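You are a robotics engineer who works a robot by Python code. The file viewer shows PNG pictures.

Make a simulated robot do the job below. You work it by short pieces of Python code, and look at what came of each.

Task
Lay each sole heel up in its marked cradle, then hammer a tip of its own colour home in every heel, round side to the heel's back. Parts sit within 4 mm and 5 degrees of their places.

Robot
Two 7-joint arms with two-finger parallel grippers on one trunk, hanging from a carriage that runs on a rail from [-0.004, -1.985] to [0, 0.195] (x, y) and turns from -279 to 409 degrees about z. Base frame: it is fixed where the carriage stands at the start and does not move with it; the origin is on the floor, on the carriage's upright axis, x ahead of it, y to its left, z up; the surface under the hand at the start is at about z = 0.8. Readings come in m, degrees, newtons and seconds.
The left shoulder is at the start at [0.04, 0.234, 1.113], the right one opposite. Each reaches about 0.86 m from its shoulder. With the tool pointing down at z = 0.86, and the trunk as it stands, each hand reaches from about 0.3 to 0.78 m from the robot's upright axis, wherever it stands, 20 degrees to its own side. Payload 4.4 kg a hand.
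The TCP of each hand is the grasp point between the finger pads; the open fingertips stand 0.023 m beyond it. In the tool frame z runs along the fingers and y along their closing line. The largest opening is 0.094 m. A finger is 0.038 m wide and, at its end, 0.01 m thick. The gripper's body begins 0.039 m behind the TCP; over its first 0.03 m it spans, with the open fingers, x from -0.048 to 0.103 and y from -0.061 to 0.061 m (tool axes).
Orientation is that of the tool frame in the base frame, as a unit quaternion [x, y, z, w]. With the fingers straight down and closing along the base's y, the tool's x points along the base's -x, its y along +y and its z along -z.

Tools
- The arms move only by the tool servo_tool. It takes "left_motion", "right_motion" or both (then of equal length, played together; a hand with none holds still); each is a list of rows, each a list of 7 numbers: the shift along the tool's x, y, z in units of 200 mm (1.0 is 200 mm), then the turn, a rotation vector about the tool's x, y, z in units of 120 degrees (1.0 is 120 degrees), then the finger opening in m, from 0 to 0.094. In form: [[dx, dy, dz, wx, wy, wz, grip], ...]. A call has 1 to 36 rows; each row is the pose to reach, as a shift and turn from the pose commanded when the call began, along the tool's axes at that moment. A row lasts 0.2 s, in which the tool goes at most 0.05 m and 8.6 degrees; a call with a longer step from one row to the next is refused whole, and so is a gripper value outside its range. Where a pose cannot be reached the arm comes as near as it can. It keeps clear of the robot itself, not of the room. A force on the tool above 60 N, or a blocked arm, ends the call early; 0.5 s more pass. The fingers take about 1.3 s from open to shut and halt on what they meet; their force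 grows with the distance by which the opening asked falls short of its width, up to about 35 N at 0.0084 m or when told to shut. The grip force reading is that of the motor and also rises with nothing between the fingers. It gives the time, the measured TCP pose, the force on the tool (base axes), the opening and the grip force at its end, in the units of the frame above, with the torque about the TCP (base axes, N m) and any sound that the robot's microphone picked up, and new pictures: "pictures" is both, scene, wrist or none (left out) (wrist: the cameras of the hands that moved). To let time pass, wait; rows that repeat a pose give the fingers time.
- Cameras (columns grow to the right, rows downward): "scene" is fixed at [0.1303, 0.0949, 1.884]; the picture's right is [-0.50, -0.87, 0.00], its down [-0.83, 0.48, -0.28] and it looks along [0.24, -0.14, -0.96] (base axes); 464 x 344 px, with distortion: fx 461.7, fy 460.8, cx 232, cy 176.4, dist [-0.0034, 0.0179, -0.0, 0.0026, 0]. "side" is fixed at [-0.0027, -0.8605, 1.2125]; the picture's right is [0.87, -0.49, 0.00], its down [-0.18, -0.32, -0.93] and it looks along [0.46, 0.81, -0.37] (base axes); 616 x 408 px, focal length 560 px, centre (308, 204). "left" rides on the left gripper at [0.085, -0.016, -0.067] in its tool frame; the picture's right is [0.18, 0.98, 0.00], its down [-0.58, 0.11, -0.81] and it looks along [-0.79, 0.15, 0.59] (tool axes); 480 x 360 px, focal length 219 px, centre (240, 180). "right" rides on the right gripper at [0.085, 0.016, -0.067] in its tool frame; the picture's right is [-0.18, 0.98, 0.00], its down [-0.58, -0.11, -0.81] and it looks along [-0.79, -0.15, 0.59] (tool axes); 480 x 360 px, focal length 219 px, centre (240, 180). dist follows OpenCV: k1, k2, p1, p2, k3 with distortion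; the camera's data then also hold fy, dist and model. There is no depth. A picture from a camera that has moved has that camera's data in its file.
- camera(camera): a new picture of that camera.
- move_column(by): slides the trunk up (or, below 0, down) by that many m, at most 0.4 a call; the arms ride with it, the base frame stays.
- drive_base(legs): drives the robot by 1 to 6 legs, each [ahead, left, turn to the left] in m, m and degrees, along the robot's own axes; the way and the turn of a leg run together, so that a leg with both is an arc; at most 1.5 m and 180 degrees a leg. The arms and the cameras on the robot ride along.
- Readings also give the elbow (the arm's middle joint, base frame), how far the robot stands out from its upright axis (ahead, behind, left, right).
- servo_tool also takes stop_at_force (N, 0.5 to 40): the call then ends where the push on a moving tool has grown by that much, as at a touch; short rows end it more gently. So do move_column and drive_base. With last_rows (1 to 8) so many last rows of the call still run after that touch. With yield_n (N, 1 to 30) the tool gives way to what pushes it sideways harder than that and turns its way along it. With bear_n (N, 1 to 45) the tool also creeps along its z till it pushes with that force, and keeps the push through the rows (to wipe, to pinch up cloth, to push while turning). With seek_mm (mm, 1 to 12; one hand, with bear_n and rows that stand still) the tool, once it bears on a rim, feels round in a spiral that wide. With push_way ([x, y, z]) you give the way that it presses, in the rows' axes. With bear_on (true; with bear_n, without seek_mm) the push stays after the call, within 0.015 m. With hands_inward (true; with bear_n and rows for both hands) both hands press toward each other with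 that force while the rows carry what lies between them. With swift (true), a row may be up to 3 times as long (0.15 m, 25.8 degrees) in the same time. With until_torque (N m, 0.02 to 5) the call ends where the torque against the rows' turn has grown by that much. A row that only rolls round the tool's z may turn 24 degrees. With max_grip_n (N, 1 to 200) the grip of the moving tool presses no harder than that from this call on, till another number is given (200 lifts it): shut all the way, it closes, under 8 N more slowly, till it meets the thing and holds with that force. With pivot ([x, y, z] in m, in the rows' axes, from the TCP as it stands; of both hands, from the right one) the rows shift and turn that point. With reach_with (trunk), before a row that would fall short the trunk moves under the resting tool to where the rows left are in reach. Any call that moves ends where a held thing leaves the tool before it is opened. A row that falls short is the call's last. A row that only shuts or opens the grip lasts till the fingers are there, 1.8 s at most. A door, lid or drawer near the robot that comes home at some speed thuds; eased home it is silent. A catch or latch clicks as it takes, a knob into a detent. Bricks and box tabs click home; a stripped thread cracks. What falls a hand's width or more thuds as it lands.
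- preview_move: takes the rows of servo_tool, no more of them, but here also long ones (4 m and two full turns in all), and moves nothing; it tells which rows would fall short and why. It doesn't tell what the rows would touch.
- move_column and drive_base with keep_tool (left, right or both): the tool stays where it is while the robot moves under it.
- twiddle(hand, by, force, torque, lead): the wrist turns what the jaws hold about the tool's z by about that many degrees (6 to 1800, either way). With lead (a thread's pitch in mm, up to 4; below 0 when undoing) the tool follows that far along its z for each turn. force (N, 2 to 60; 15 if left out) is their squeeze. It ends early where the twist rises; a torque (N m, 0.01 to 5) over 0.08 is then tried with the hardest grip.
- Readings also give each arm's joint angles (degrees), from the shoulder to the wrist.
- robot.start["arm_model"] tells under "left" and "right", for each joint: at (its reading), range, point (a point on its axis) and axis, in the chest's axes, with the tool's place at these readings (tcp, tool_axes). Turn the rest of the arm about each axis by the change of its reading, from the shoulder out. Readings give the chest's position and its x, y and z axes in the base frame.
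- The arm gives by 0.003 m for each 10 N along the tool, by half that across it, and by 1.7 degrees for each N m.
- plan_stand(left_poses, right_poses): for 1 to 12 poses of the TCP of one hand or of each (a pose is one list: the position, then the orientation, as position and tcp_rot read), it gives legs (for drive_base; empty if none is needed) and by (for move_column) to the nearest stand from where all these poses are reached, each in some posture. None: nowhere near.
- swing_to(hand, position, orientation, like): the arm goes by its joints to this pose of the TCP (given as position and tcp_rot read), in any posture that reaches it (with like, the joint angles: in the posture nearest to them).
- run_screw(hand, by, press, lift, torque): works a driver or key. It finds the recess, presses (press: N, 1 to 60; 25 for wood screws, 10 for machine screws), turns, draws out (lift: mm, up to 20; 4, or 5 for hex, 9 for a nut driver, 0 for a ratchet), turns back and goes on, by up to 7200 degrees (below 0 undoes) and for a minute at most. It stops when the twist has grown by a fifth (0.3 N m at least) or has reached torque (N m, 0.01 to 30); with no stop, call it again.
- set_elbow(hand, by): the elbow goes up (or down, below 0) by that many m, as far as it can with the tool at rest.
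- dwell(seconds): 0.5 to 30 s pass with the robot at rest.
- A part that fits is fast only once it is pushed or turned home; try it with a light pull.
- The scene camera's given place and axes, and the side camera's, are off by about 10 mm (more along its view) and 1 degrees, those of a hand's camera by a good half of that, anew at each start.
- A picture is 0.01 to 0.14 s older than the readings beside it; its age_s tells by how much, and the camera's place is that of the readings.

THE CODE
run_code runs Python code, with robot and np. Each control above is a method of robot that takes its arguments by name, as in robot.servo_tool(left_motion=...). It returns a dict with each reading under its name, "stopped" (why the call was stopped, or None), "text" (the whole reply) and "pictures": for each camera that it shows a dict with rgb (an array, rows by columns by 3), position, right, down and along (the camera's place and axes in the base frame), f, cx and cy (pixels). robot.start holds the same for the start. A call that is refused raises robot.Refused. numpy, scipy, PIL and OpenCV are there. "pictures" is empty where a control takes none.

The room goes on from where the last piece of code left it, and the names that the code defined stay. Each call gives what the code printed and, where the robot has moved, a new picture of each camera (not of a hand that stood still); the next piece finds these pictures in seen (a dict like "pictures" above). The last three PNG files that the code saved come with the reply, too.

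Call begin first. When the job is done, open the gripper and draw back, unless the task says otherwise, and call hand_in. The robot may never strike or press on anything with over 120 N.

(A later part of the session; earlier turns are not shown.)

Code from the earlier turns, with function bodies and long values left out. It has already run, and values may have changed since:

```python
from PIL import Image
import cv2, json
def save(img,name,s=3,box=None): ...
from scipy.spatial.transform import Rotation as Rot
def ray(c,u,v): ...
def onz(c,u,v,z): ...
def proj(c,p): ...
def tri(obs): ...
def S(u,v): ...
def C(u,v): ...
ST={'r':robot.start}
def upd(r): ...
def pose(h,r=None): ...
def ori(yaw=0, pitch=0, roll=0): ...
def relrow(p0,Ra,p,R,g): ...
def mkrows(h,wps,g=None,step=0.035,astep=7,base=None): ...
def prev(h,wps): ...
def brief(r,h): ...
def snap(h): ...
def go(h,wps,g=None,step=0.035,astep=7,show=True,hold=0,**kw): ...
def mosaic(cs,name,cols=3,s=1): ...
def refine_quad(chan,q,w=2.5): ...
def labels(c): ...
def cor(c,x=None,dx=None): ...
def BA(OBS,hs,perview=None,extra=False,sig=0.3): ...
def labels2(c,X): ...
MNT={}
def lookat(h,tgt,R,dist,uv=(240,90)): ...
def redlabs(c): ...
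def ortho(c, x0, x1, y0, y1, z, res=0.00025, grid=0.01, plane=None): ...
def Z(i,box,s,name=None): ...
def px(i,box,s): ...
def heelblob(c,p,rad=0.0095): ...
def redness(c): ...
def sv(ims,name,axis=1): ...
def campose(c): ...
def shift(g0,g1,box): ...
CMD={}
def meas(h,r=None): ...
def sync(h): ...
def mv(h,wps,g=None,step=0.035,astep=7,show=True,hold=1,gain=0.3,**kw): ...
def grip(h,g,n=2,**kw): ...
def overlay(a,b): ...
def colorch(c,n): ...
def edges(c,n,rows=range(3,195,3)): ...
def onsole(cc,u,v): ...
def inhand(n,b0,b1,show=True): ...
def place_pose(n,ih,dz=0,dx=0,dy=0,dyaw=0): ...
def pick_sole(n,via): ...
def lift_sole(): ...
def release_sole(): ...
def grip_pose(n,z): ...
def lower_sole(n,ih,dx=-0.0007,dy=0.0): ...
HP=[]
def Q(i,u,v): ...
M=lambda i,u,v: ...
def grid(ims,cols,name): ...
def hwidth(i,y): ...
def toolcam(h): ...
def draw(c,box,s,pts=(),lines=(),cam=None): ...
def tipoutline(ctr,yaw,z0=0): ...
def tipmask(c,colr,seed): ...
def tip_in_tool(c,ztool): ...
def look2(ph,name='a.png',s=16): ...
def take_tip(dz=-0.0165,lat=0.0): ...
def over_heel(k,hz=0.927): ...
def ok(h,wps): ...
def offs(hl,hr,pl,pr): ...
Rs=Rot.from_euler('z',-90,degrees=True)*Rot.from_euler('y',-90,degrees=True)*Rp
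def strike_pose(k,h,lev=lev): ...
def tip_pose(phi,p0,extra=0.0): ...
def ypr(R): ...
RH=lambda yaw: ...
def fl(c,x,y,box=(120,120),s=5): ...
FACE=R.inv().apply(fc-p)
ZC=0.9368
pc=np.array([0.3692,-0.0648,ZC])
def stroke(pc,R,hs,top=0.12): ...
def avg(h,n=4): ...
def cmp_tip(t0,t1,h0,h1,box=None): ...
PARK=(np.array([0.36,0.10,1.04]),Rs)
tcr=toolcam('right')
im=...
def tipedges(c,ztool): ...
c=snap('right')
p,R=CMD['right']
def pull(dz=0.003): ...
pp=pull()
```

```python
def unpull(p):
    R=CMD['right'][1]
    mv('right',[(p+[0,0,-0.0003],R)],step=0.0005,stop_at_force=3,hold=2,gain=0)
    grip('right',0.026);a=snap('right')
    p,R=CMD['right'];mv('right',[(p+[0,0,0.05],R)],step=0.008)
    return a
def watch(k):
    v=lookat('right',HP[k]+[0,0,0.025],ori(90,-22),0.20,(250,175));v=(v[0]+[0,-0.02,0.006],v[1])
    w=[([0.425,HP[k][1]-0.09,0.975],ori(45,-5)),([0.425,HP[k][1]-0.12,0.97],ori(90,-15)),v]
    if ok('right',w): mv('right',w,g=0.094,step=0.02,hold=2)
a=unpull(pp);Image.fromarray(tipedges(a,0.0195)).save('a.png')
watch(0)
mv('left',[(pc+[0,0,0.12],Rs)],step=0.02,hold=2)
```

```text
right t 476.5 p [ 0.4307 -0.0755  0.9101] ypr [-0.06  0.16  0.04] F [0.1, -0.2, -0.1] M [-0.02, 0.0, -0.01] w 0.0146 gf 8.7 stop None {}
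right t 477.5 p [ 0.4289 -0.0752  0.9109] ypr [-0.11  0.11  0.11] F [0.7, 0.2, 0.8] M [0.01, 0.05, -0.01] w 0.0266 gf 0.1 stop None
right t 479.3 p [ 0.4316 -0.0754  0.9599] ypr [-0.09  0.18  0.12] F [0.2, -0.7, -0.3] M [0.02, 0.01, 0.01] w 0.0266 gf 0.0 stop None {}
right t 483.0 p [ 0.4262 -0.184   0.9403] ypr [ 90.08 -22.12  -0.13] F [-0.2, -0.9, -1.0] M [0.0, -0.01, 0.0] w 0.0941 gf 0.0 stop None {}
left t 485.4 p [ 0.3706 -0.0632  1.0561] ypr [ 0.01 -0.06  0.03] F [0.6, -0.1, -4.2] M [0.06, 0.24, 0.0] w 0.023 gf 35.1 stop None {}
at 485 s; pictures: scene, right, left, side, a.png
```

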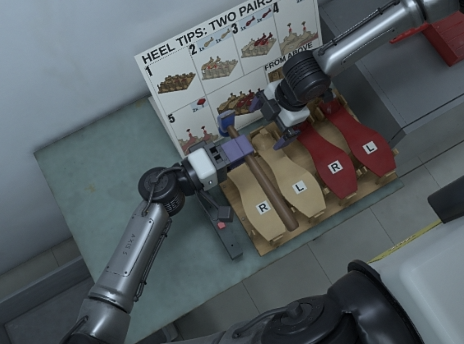

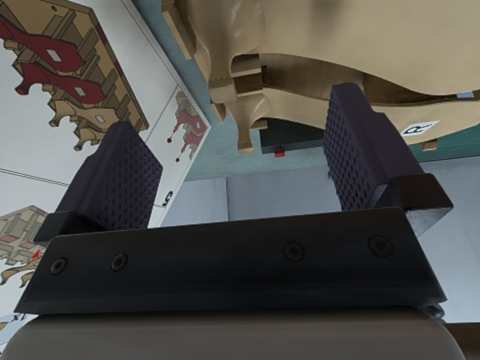

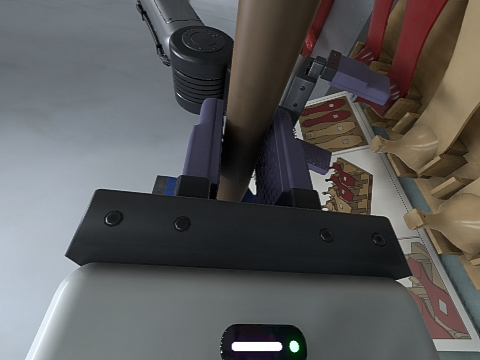

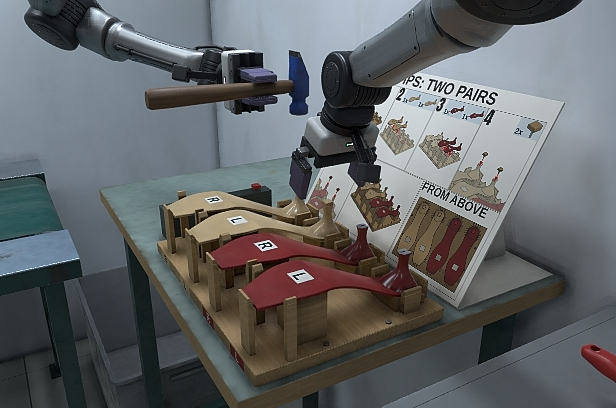

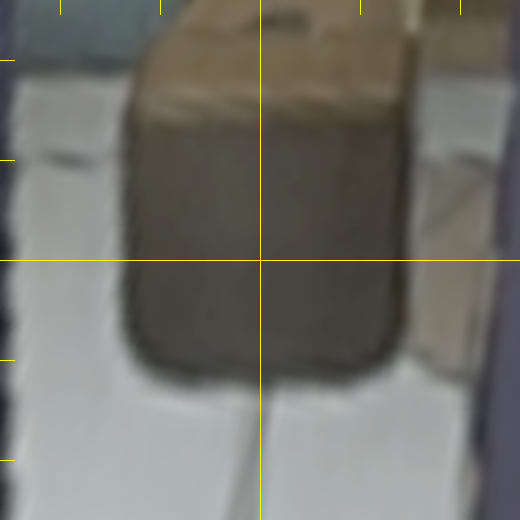

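```python
mv('left',[(pc+[0,0,0.16],Rs)],step=0.02,hold=2,gain=0)
def raw(hs,R=None,**kw):
    p0,Ra=CMD['left'];R=R or Rs
    rows=[relrow(p0,Ra,pc+[0,0,h],R,0.0) for h in hs];t=ST['r']['time']
    r=upd(robot.servo_tool(left_motion=rows,swift=True,**kw))
    if r['stopped']: print(r['stopped']);sync('left')
    else: CMD['left']=(pc+[0,0,hs[-1]],R)
    return r,round(r['time']-t,2)
for hs in ([0.04],[0.16],[0.04,0.04],[0.16,0.16],[0.04,0.04,0.04],[0.16,0.16,0.16],[0.13],[0.16],[0.155],[0.16],[0.16]):
    r,dt=raw(hs,pictures='wrist');c=r['pictures'].get('left')
    s=''
    if c is not None:
        c2=snap('left');g=lambda x:cv2.cvtColor(x['rgb'],cv2.COLOR_RGB2GRAY).astype(np.float32)
        try: s=(c['age_s'],shift(g(c),g(c2),np.array([340,20,460,190])).round(2))
        except Exception: pass
    print(hs,'dt',dt,'z err mm',round((r['left_position'][2]-ZC-hs[-1])*1000,1),r['left_ft_force'],r['left_moment'],s)
```

```text
left t 486.6 p [ 0.3684 -0.066   1.0967] ypr [-0.01  0.    0.  ] F [0.3, -0.2, -4.8] M [0.01, 0.2, -0.04] w 0.023 gf 34.5 stop None {}
[0.04] dt 0.6 z err mm 0.3 [0.6, -0.9, -5.8] [0.06, 0.2, -0.02] (0.122, array([ 0.03, -0.02]))
[0.16] dt 0.9 z err mm 0.1 [-0.2, -0.2, -3.6] [0.04, 0.23, 0.02] (0.124, array([ 0.  , -0.01]))
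[0.04, 0.04] dt 0.9 z err mm -0.8 [-0.4, -0.5, -5.2] [0.06, 0.19, -0.01] (0.12, array([ 0.01, -0.02]))
[0.16, 0.16] dt 0.8 z err mm -1.6 [-0.3, 0.8, -4.3] [0.03, 0.2, -0.04] (0.13, array([ 0.  , -0.01]))
[0.04, 0.04, 0.04] dt 1.0 z err mm -0.3 [-0.2, 0.7, -4.4] [0.01, 0.23, 0.03] (0.129, array([ 0.01, -0.01]))
[0.16, 0.16, 0.16] dt 1.0 z err mm -0.1 [-0.9, 0.3, -4.6] [0.05, 0.23, -0.02] (0.128, array([ 0.  , -0.01]))
[0.13] dt 0.7 z err mm 0.1 [-0.8, 0.3, -4.9] [0.02, 0.19, 0.02] (0.114, array([ 0.01, -0.01]))
[0.16] dt 0.7 z err mm 0.9 [0.6, -0.2, -4.7] [0.06, 0.21, 0.02] (0.131, array([ 0.  , -0.01]))
[0.155] dt 0.7 z err mm -1.0 [0.4, -0.6, -4.8] [0.06, 0.22, -0.01] (0.13, array([-0.01, -0.02]))
[0.16] dt 0.6 z err mm -0.2 [0.2, 0.7, -4.5] [0.04, 0.2, 0.03] (0.113, array([-0.01, -0.02]))
[0.16] dt 0.3 z err mm -0.2 [0.5, 0.5, -4.9] [0.01, 0.21, 0.01] (0.113, array([-0.  , -0.02]))
at 495 s; pictures: scene, left, side
```

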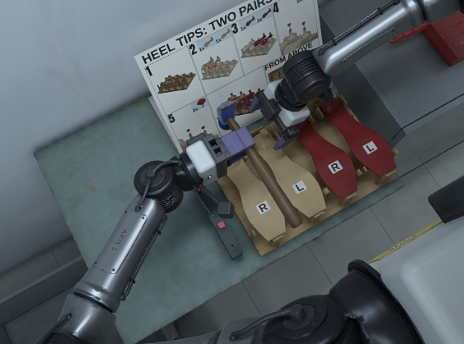

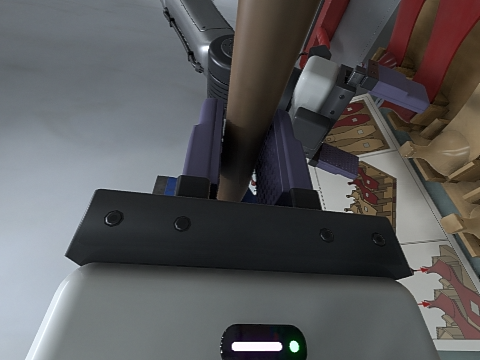

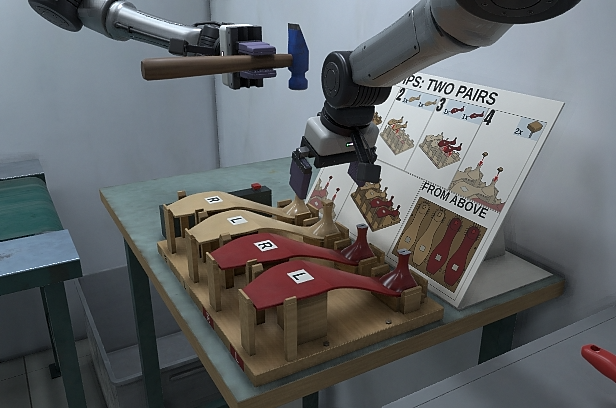

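```python
def Rtilt(pitch=2,roll=2,yaw=0):
    return Rot.from_euler('z',yaw,degrees=True)*Rot.from_euler('y',pitch,degrees=True)*Rot.from_euler('x',roll,degrees=True)*Rs
Rt=Rtilt(2,2);print(ypr(Rt))
FC0=pc+Rs.apply(FACE);print(FC0)
pt=FC0-Rt.apply(FACE);print(pt)
mv('left',[(pt+[0,0,0.14],Rt)],step=0.02,hold=2,gain=0)
t0=avg('right');h0=snap('left');TBOX=np.array([225,123,269,167])
r=stroke(pt,Rt,[-0.008,-0.008,0.07,0.14,0.14])
t1=avg('right');h1=snap('left');cmp_tip(t0,t1,h0,h1)
```

```text
[ 0. -2.  2.]
[ 0.4327 -0.0752  0.889 ]
[ 0.3709 -0.0665  0.9393]
left t 495.6 p [ 0.3702 -0.0653  1.0794] ypr [ 0.04 -2.1   1.83] F [0.0, 0.6, -5.2] M [0.03, 0.23, 0.0] w 0.023 gf 35.1 stop None {}
left t 497.0 p [ 0.3705 -0.0653  1.0811] ypr [ 0.03 -1.94  1.78] F [-0.1, -1.0, -4.6] M [0.05, 0.21, 0.02] w 0.023 gf 35.5 stop None
{} []
at 497 s; pictures: scene, left, side, a.png, b.png
```

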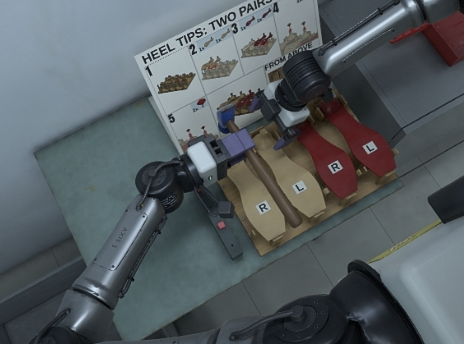

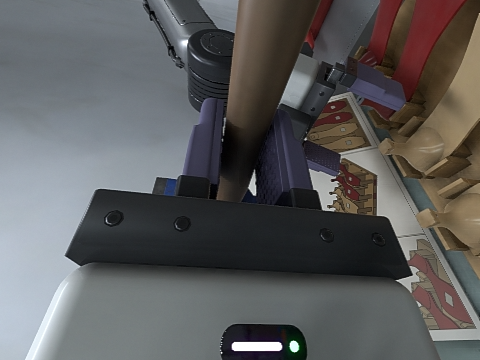

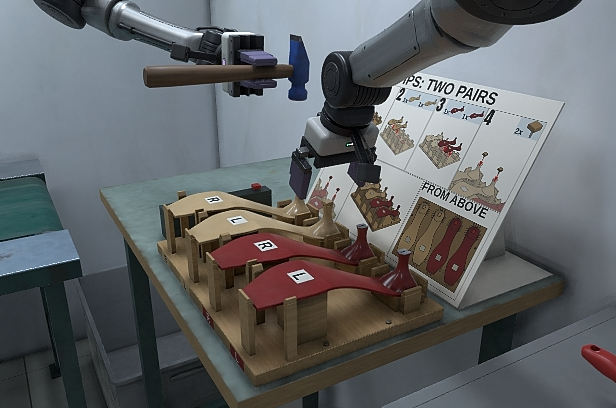

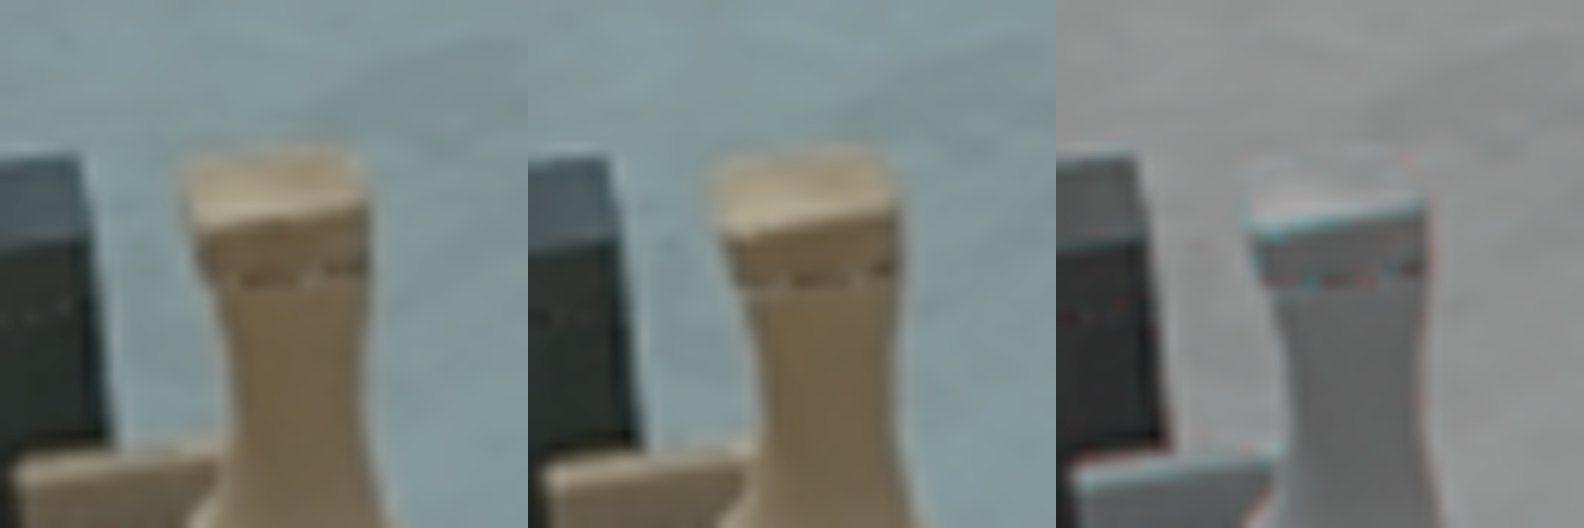

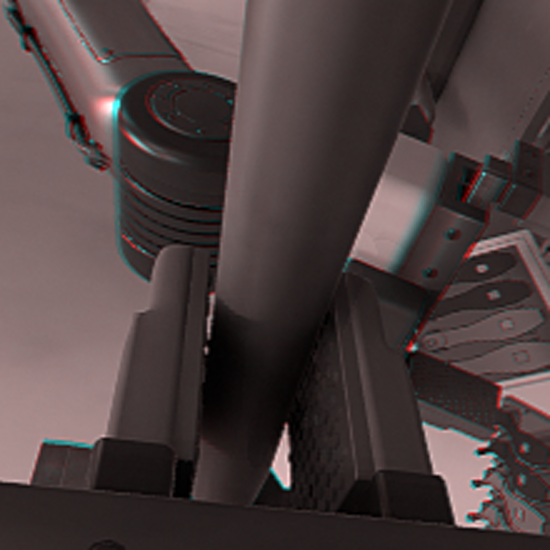

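```python
import inspect
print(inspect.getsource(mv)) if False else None
import dis
s=snap('scene');d=snap('side');l=snap('left');rr=snap('right')
Z(s,(0,0,464,344),2.2,'a.png');Z(d,(0,0,616,408),2,'b.png');sv([Z(l,(0,0,480,360),1.6),Z(rr,(0,0,480,360),1.6)],'c.png')
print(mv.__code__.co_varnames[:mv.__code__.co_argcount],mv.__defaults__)
print(TBOX,pt,pc,PARK)
```

```text
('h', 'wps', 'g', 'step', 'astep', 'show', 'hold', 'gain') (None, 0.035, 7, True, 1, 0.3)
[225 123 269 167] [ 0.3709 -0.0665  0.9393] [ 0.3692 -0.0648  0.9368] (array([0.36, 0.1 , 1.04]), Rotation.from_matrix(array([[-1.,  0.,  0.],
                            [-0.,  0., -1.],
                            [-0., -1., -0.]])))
at 497 s; pictures: a.png, b.png, c.png
```

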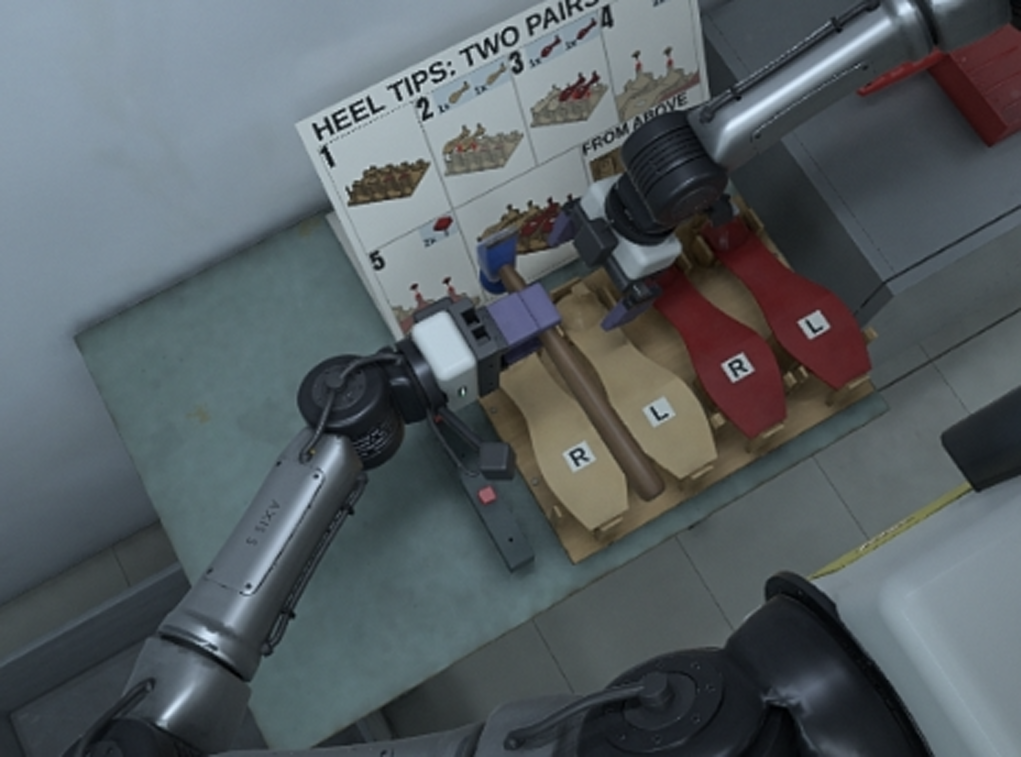

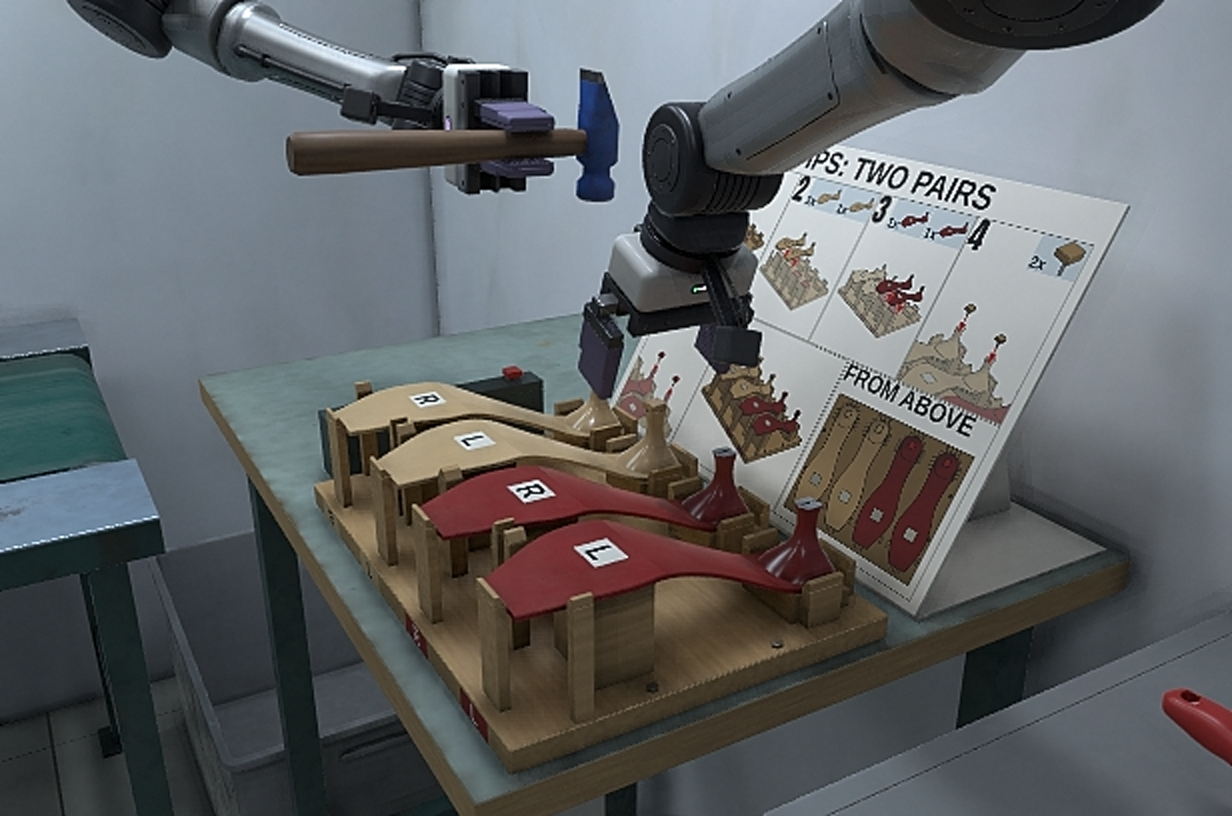

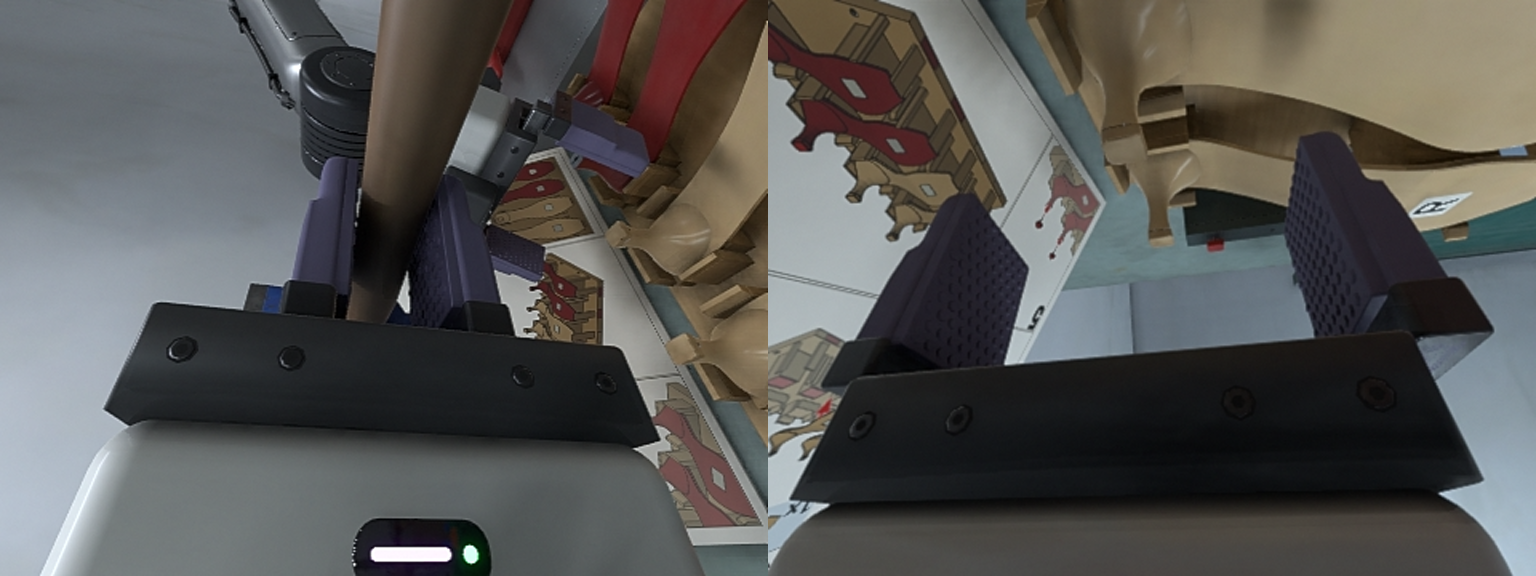

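```python
t0=snap('right');h0=snap('left')
for i in range(3):
    r=stroke(pt,Rt,[-0.008,-0.008,0.07,0.14,0.14])
    if r['stopped']: break
t1=snap('right');h1=snap('left')
cmp_tip(t0,t1,h0,h1)
print(r['text'])
```

```text
left t 498.5 p [ 0.3722 -0.0674  1.0818] ypr [ 0.03 -1.94  1.78] F [0.3, 0.4, -4.7] M [0.04, 0.23, -0.01] w 0.023 gf 35.0 stop None
{} []
left t 500.0 p [ 0.3717 -0.0645  1.08  ] ypr [ 0.11 -2.02  1.78] F [0.5, -0.3, -4.9] M [0.06, 0.23, 0.03] w 0.023 gf 35.2 stop None
{} []
left t 501.5 p [ 0.3713 -0.0649  1.0805] ypr [ 0.11 -2.02  1.78] F [0.3, -0.5, -5.0] M [0.0, 0.23, -0.03] w 0.023 gf 34.9 stop None
{} []
time: 501.5
left_position: [0.3713, -0.0649, 1.0805]
left_tcp_rot: [-0.013, 0.718, -0.696, -0.012]
left_ft_force: [0.3, -0.5, -5.0]
left_moment: [0.0, 0.23, -0.03]
left_grip_width: 0.023
left_grip_force: 34.9
left_joint angles: [33.5, 57.7, -69.8, 112.8, -20.3, 37.1, 159.0]
left_elbow: [0.1737, 0.3322, 1.192]
right_position: [0.4271, -0.1837, 0.942]
right_tcp_rot: [0.694, -0.694, -0.135, -0.136]
right_ft_force: [0.4, 0.4, -0.5]
right_moment: [-0.01, -0.02, -0.02]
right_grip_width: 0.0941
right_grip_force: 0.0
right_joint angles: [70.9, 19.2, -112.7, 96.5, 68.6, -42.7, -5.1]
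right_elbow: [0.3789, -0.5298, 1.2422]
left joints allow a turn about the tool's z of: [360.0, -70.0]
trunk travel left (down, up): [-0.508, 0.262]
robot x, y, heading: [0.0005, -0.1957, 0.2]
stands out: [0.488, 0.094, 0.613, 0.404]
chest position: [-0.0012, -0.1999, 1.371]
chest axes: [[1.0, -0.0001, -0.0001], [0.0001, 1.0, -0.0001], [0.0001, 0.0001, 1.0]]
at 501 s; pictures: scene, side, a.png, b.png
```

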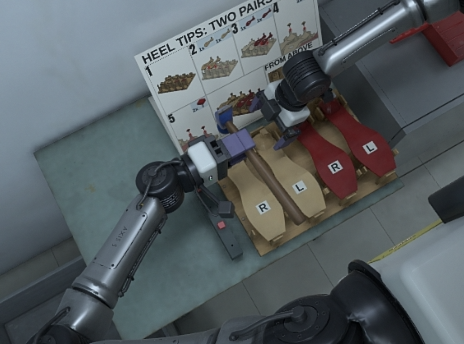

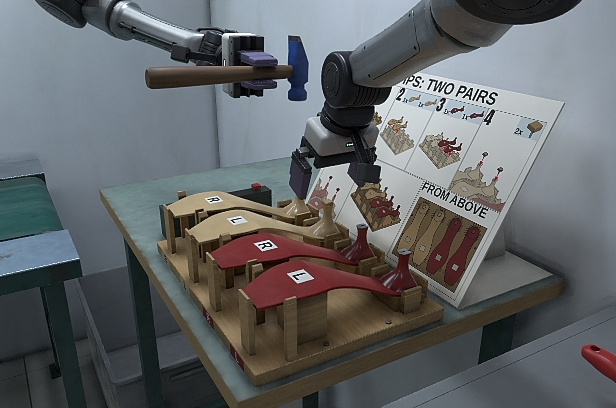

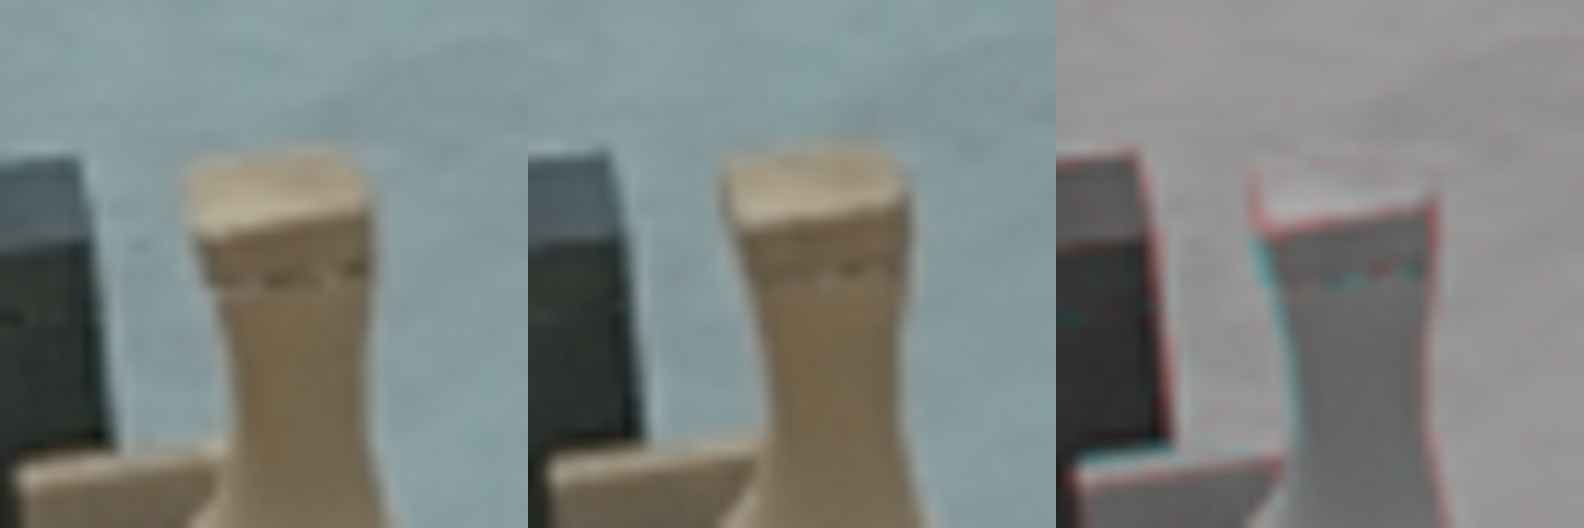

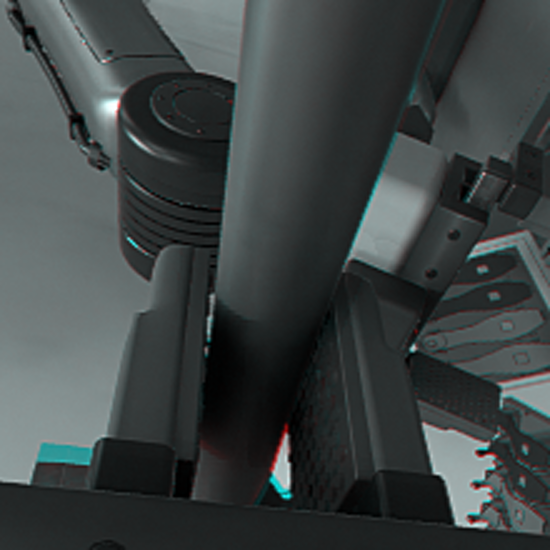

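```python
sv([Z(h0,(130,120,330,230),4),Z(h1,(130,120,330,230),4)],'b.png')
if ok('left',[PARK]): mv('left',[PARK],step=0.02,astep=4)
def go_test(k,x=0.4312,dy=0.0):
    y=HP[k][1]+dy
    w=[([0.42,y-0.11,0.975],ori(60,-8)),([x,y,0.975],ori(0)),([x,y,0.93],ori(0))]
    if not ok('right',w): return
    mv('right',w,g=0.026,step=0.02,hold=2)
    r=mv('right',[([x,y,0.9098],ori(0))],step=0.002,stop_at_force=3,hold=3,gain=0)
    c=snap('right');Image.fromarray(tipedges(c,0.0195)).save('a.png');return c
print(HP)
c=go_test(0)
```

```text
left t 503.8 p [0.3605 0.0996 1.0393] ypr [ 0.1  -0.21 -0.02] F [0.4, -0.1, -5.8] M [0.02, 0.21, -0.04] w 0.023 gf 35.4 stop None {}
[array([ 0.4311, -0.0758,  0.885 ]), array([ 0.4309, -0.1675,  0.8857]), array([ 0.4315, -0.2619,  0.884 ]), array([ 0.4312, -0.3564,  0.8847])]
right t 508.0 p [ 0.431  -0.0755  0.9298] ypr [-0.16  0.05 -0.12] F [-0.7, 0.2, -0.2] M [0.01, 0.01, 0.04] w 0.0338 gf 0.2 stop None {}
right t 511.1 p [ 0.4306 -0.0749  0.9096] ypr [-0.03 -0.17  0.3 ] F [0.8, -0.6, 0.4] M [0.01, 0.0, 0.02] w 0.0281 gf 0.1 stop None {}
at 511 s; pictures: scene, right, left, side, b.png, a.png
```

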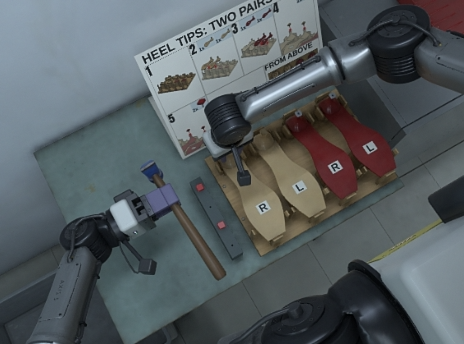

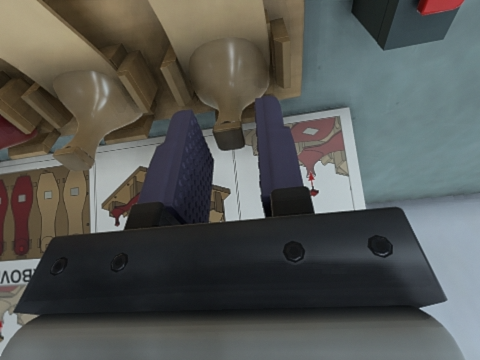

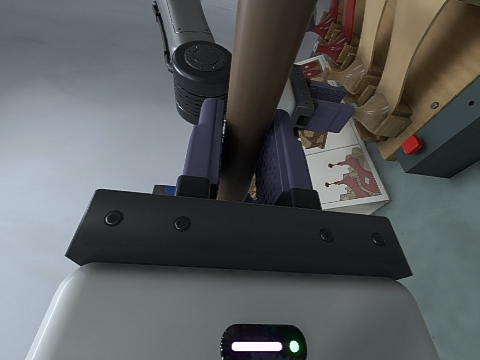

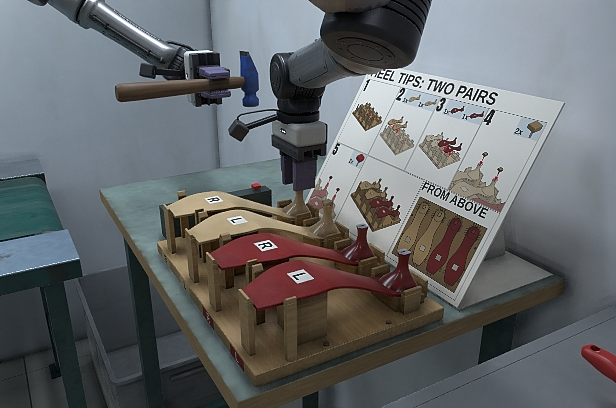

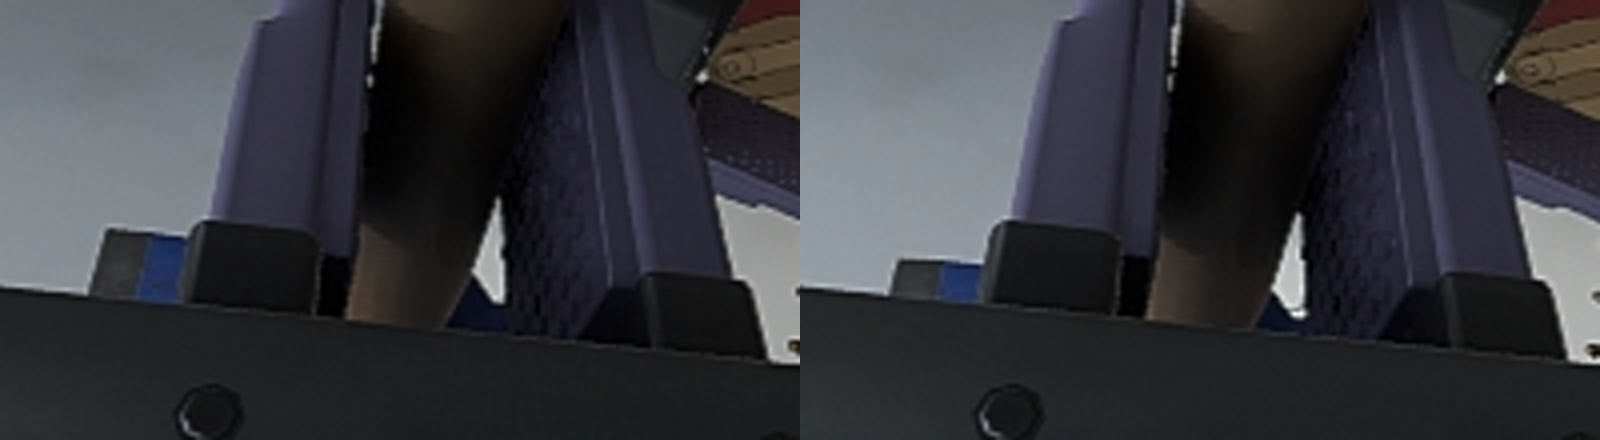

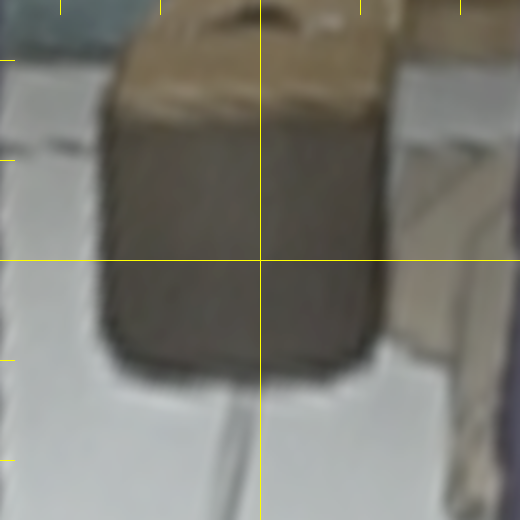

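```python
p,R=CMD['right'];mv('right',[(p+R.apply([0,-0.0004,0]),R)],hold=2,gain=0)
pp=pull()
```

```text
right t 512.2 p [ 0.4313 -0.0754  0.9093] ypr [-0.04 -0.17  0.25] F [0.5, 0.4, 0.6] M [0.04, 0.01, 0.01] w 0.0279 gf 0.0 stop None {}
right t 513.8 p [ 0.4313 -0.0752  0.9097] ypr [-0.11 -0.11  0.23] F [-0.8, 0.6, 0.5] M [0.0, 0.01, 0.01] w 0.0143 gf 9.4 stop None
right t 515.8 p [ 0.4312 -0.0753  0.9128] ypr [-0.08 -0.07  0.2 ] F [-0.6, -0.1, -0.3] M [-0.06, 0.01, 0.03] w 0.0143 gf 9.5 stop None {}
at 516 s; pictures: scene, right, side, a.png, b.png
```

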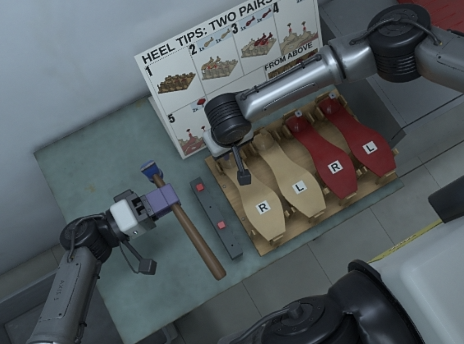

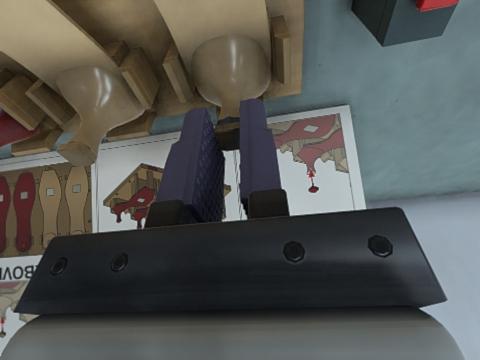

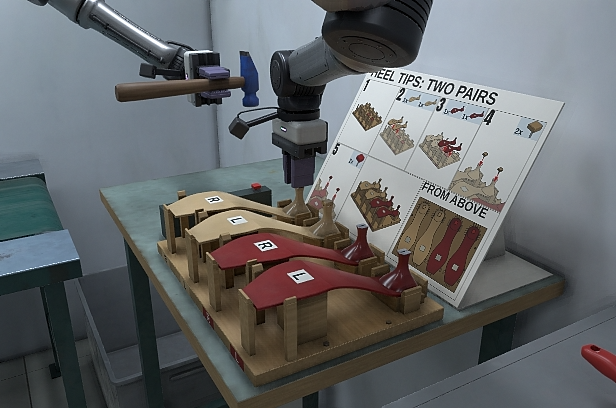

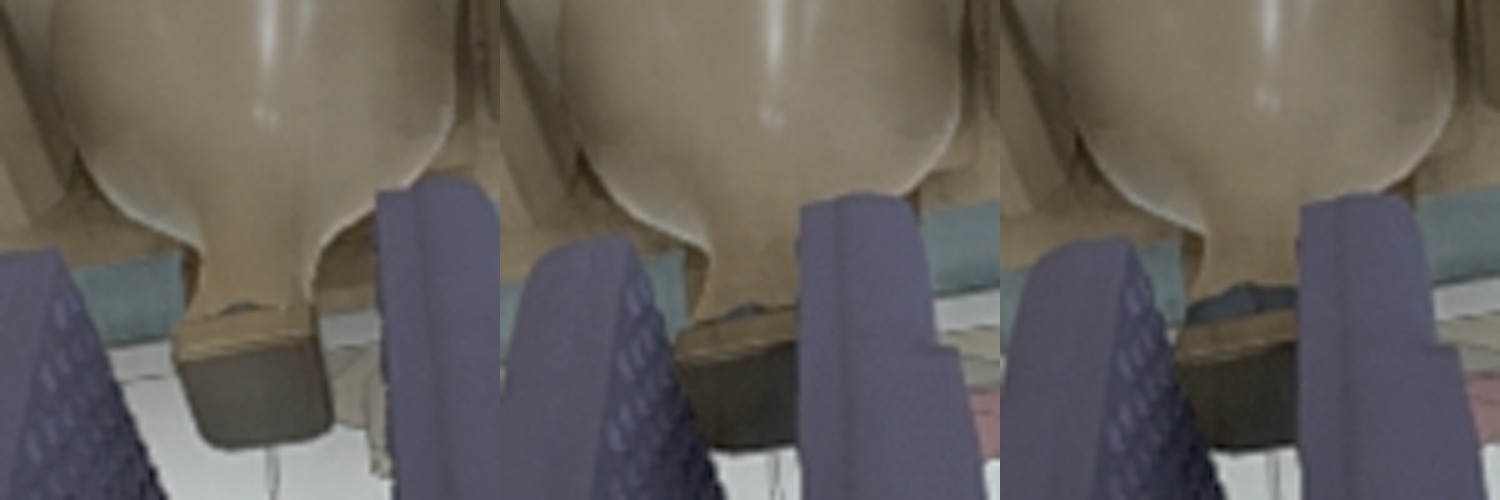

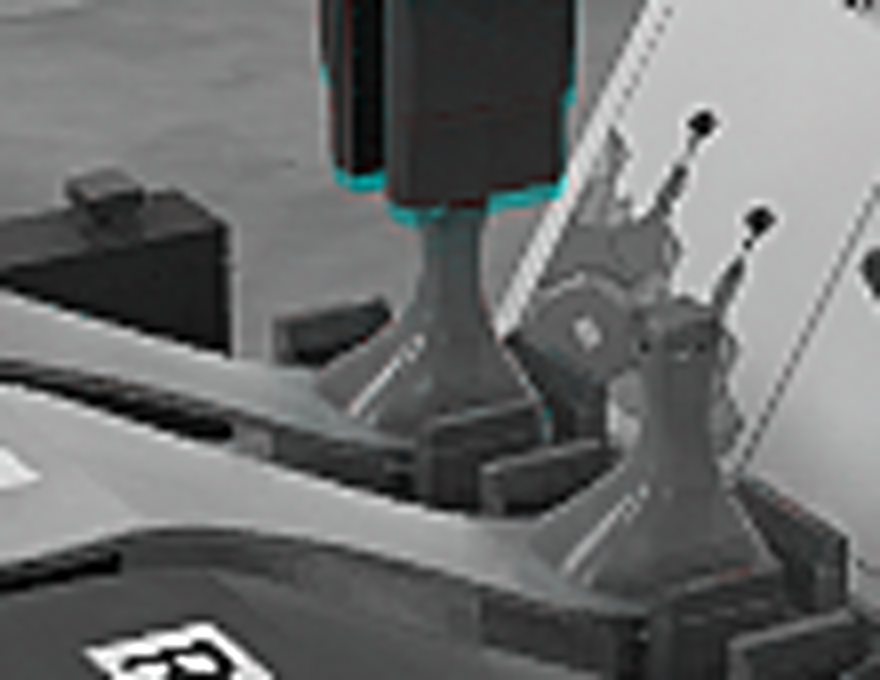

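```python
a=unpull(pp);Image.fromarray(tipedges(a,0.0195)).save('a.png');watch(0)
```

```text
right t 517.8 p [ 0.4306 -0.0762  0.9089] ypr [-0.09 -0.05  0.22] F [0.2, 0.2, -0.1] M [-0.03, 0.0, -0.01] w 0.0143 gf 9.6 stop None {}
right t 518.8 p [ 0.4308 -0.0759  0.9089] ypr [-0.11 -0.11  0.23] F [-0.2, 1.0, 0.3] M [0.0, 0.02, -0.02] w 0.0262 gf 0.1 stop None
right t 520.6 p [ 0.4317 -0.0758  0.96  ] ypr [-0.1  -0.13  0.19] F [0.1, 0.0, 0.3] M [0.02, 0.03, 0.02] w 0.0262 gf 0.1 stop None {}
right t 524.3 p [ 0.4267 -0.1844  0.9395] ypr [ 90.09 -22.2    0.17] F [-0.3, 0.2, -0.7] M [0.01, -0.04, -0.02] w 0.094 gf 0.1 stop None {}
at 524 s; pictures: scene, right, side, a.png
```

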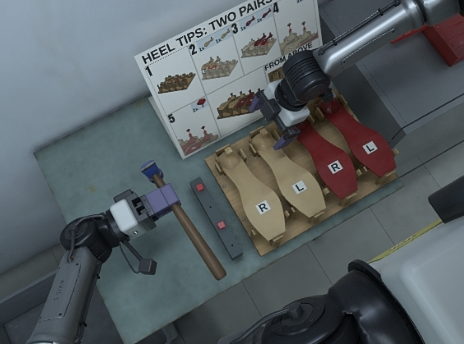

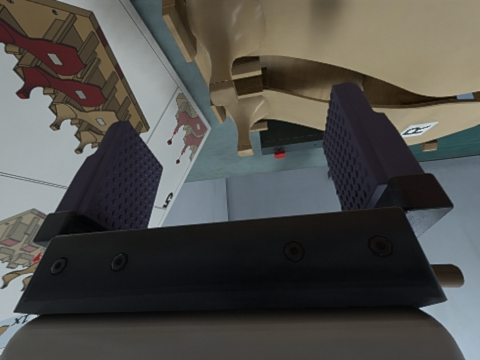

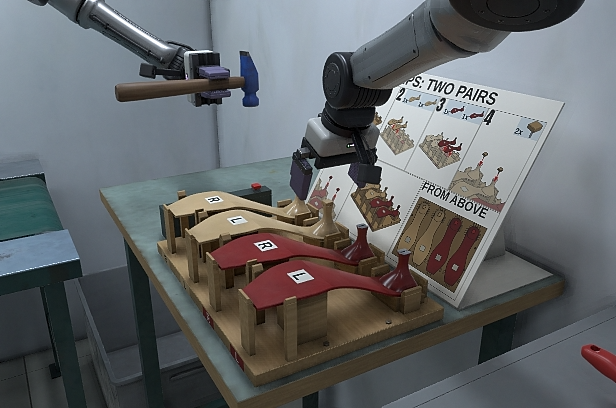

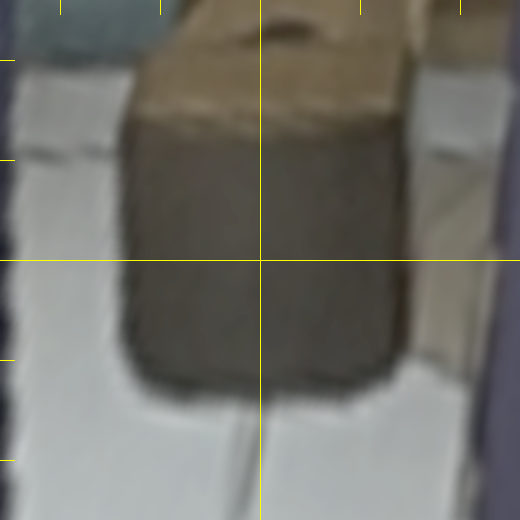

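```python
w=[(pt+[0,0,0.10],Rt),(pt+[0,0,0.02],Rt)]
if ok('left',w): mv('left',w,step=0.02,astep=4,hold=3)
sc=snap('scene');sd=snap('side');rc=snap('right');lp,lR=meas('left')
F=lp+lR.apply(FACE)
def circ(c,R,r=0.0125,n=24): return [c+R.apply([r*np.cos(a),0,r*np.sin(a)]) for a in np.linspace(0,2*np.pi,n+1)]
ims=[]
for c,s,hw in((sc,8,40),(sd,8,40),(rc,8,40)):
    u,v=proj(cor(c),F).astype(int);box=np.array([u-hw,v-hw,u+hw,v+hw]);print(box)
    ims.append(draw(c,box,s,[F],[circ(F,lR)]))
sv(ims,'a.png')
save(ortho(sc,0.16,0.48,-0.13,0.0,lp[2],0.00025),'b.png',1)
print(lp,F)
```

```text
left t 527.8 p [ 0.3718 -0.0663  0.9595] ypr [-0.04 -1.92  2.15] F [0.5, 0.9, -4.0] M [0.04, 0.19, 0.02] w 0.023 gf 34.9 stop None {}
[189 108 269 188]
[264 132 344 212]
[206 131 286 211]
[ 0.3718 -0.0663  0.9595] [ 0.4336 -0.075   0.9092]
at 528 s; pictures: scene, left, side, a.png, b.png
```

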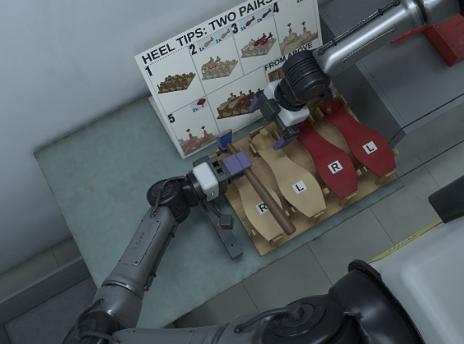

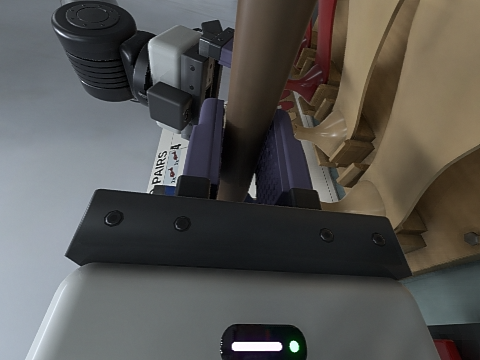

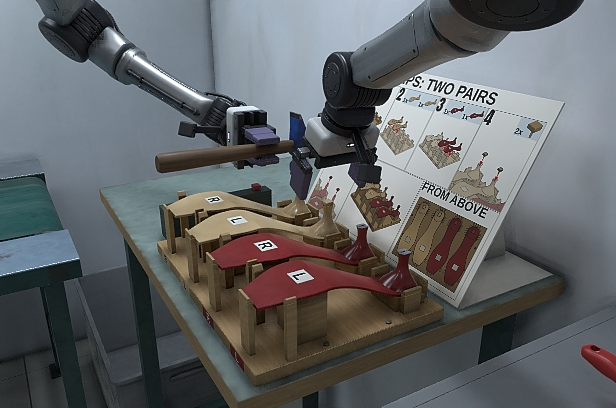

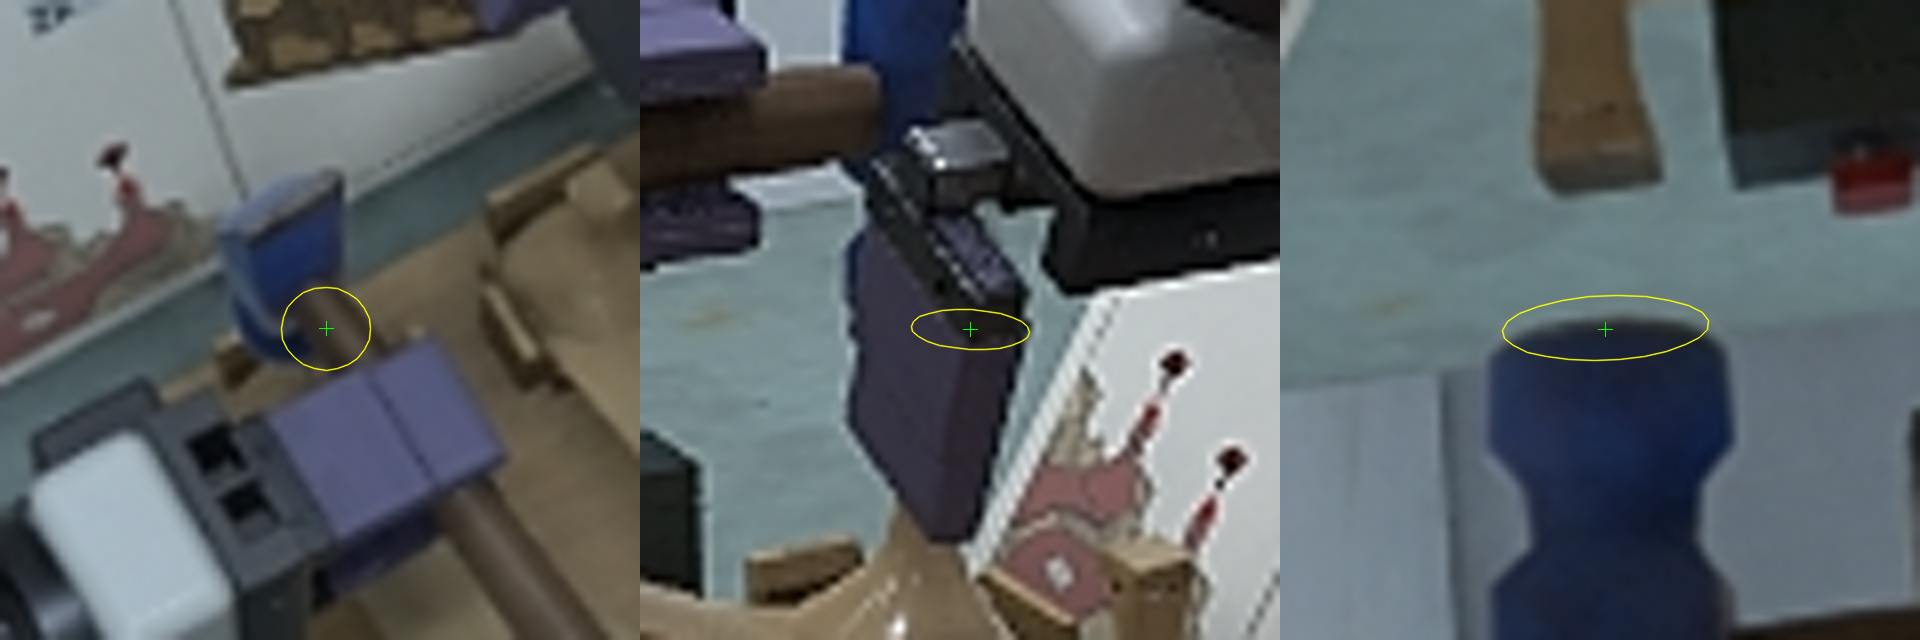

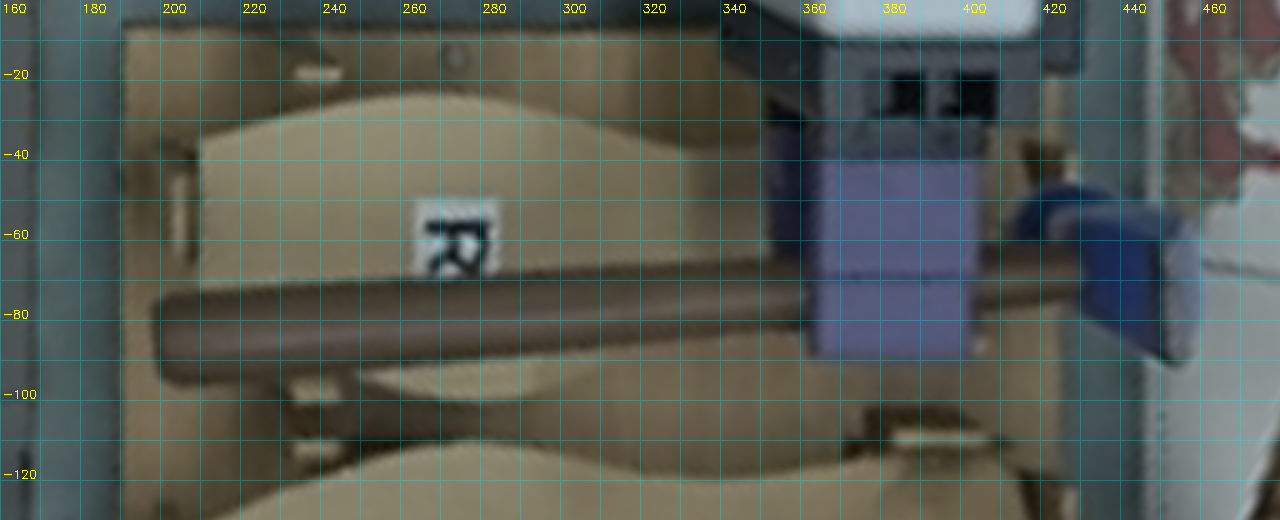

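```python
mv('left',[(pt+[0,0,0.08],Rt)],step=0.02,hold=3)
r1=snap('right');sd=snap('side');lp,lR=meas('left');F=lp+lR.apply(FACE)
v=lookat('right',F+[0,0,0.01],ori(55,-35),0.21,(250,130));print(v[0])
print(ok('right',[v]))
mp,mR=MNT['right'];print('cam',v[0]+v[1].apply(mp), 'cam now',r1['position'])
u,vv=proj(cor(r1),F).astype(int);print(u,vv)
Z(r1,(0,0,480,360),2,'a.png')
```

```text
left t 529.2 p [ 0.3706 -0.0659  1.0197] ypr [-0.05 -1.89  1.98] F [0.1, 1.2, -4.9] M [0.01, 0.24, 0.03] w 0.023 gf 34.9 stop None {}
[ 0.3774 -0.1524  1.0251]
True
cam [ 0.303  -0.2317  1.0312] cam now [ 0.4118 -0.2871  0.9695]
252 235
at 529 s; pictures: scene, left, side, a.png
```

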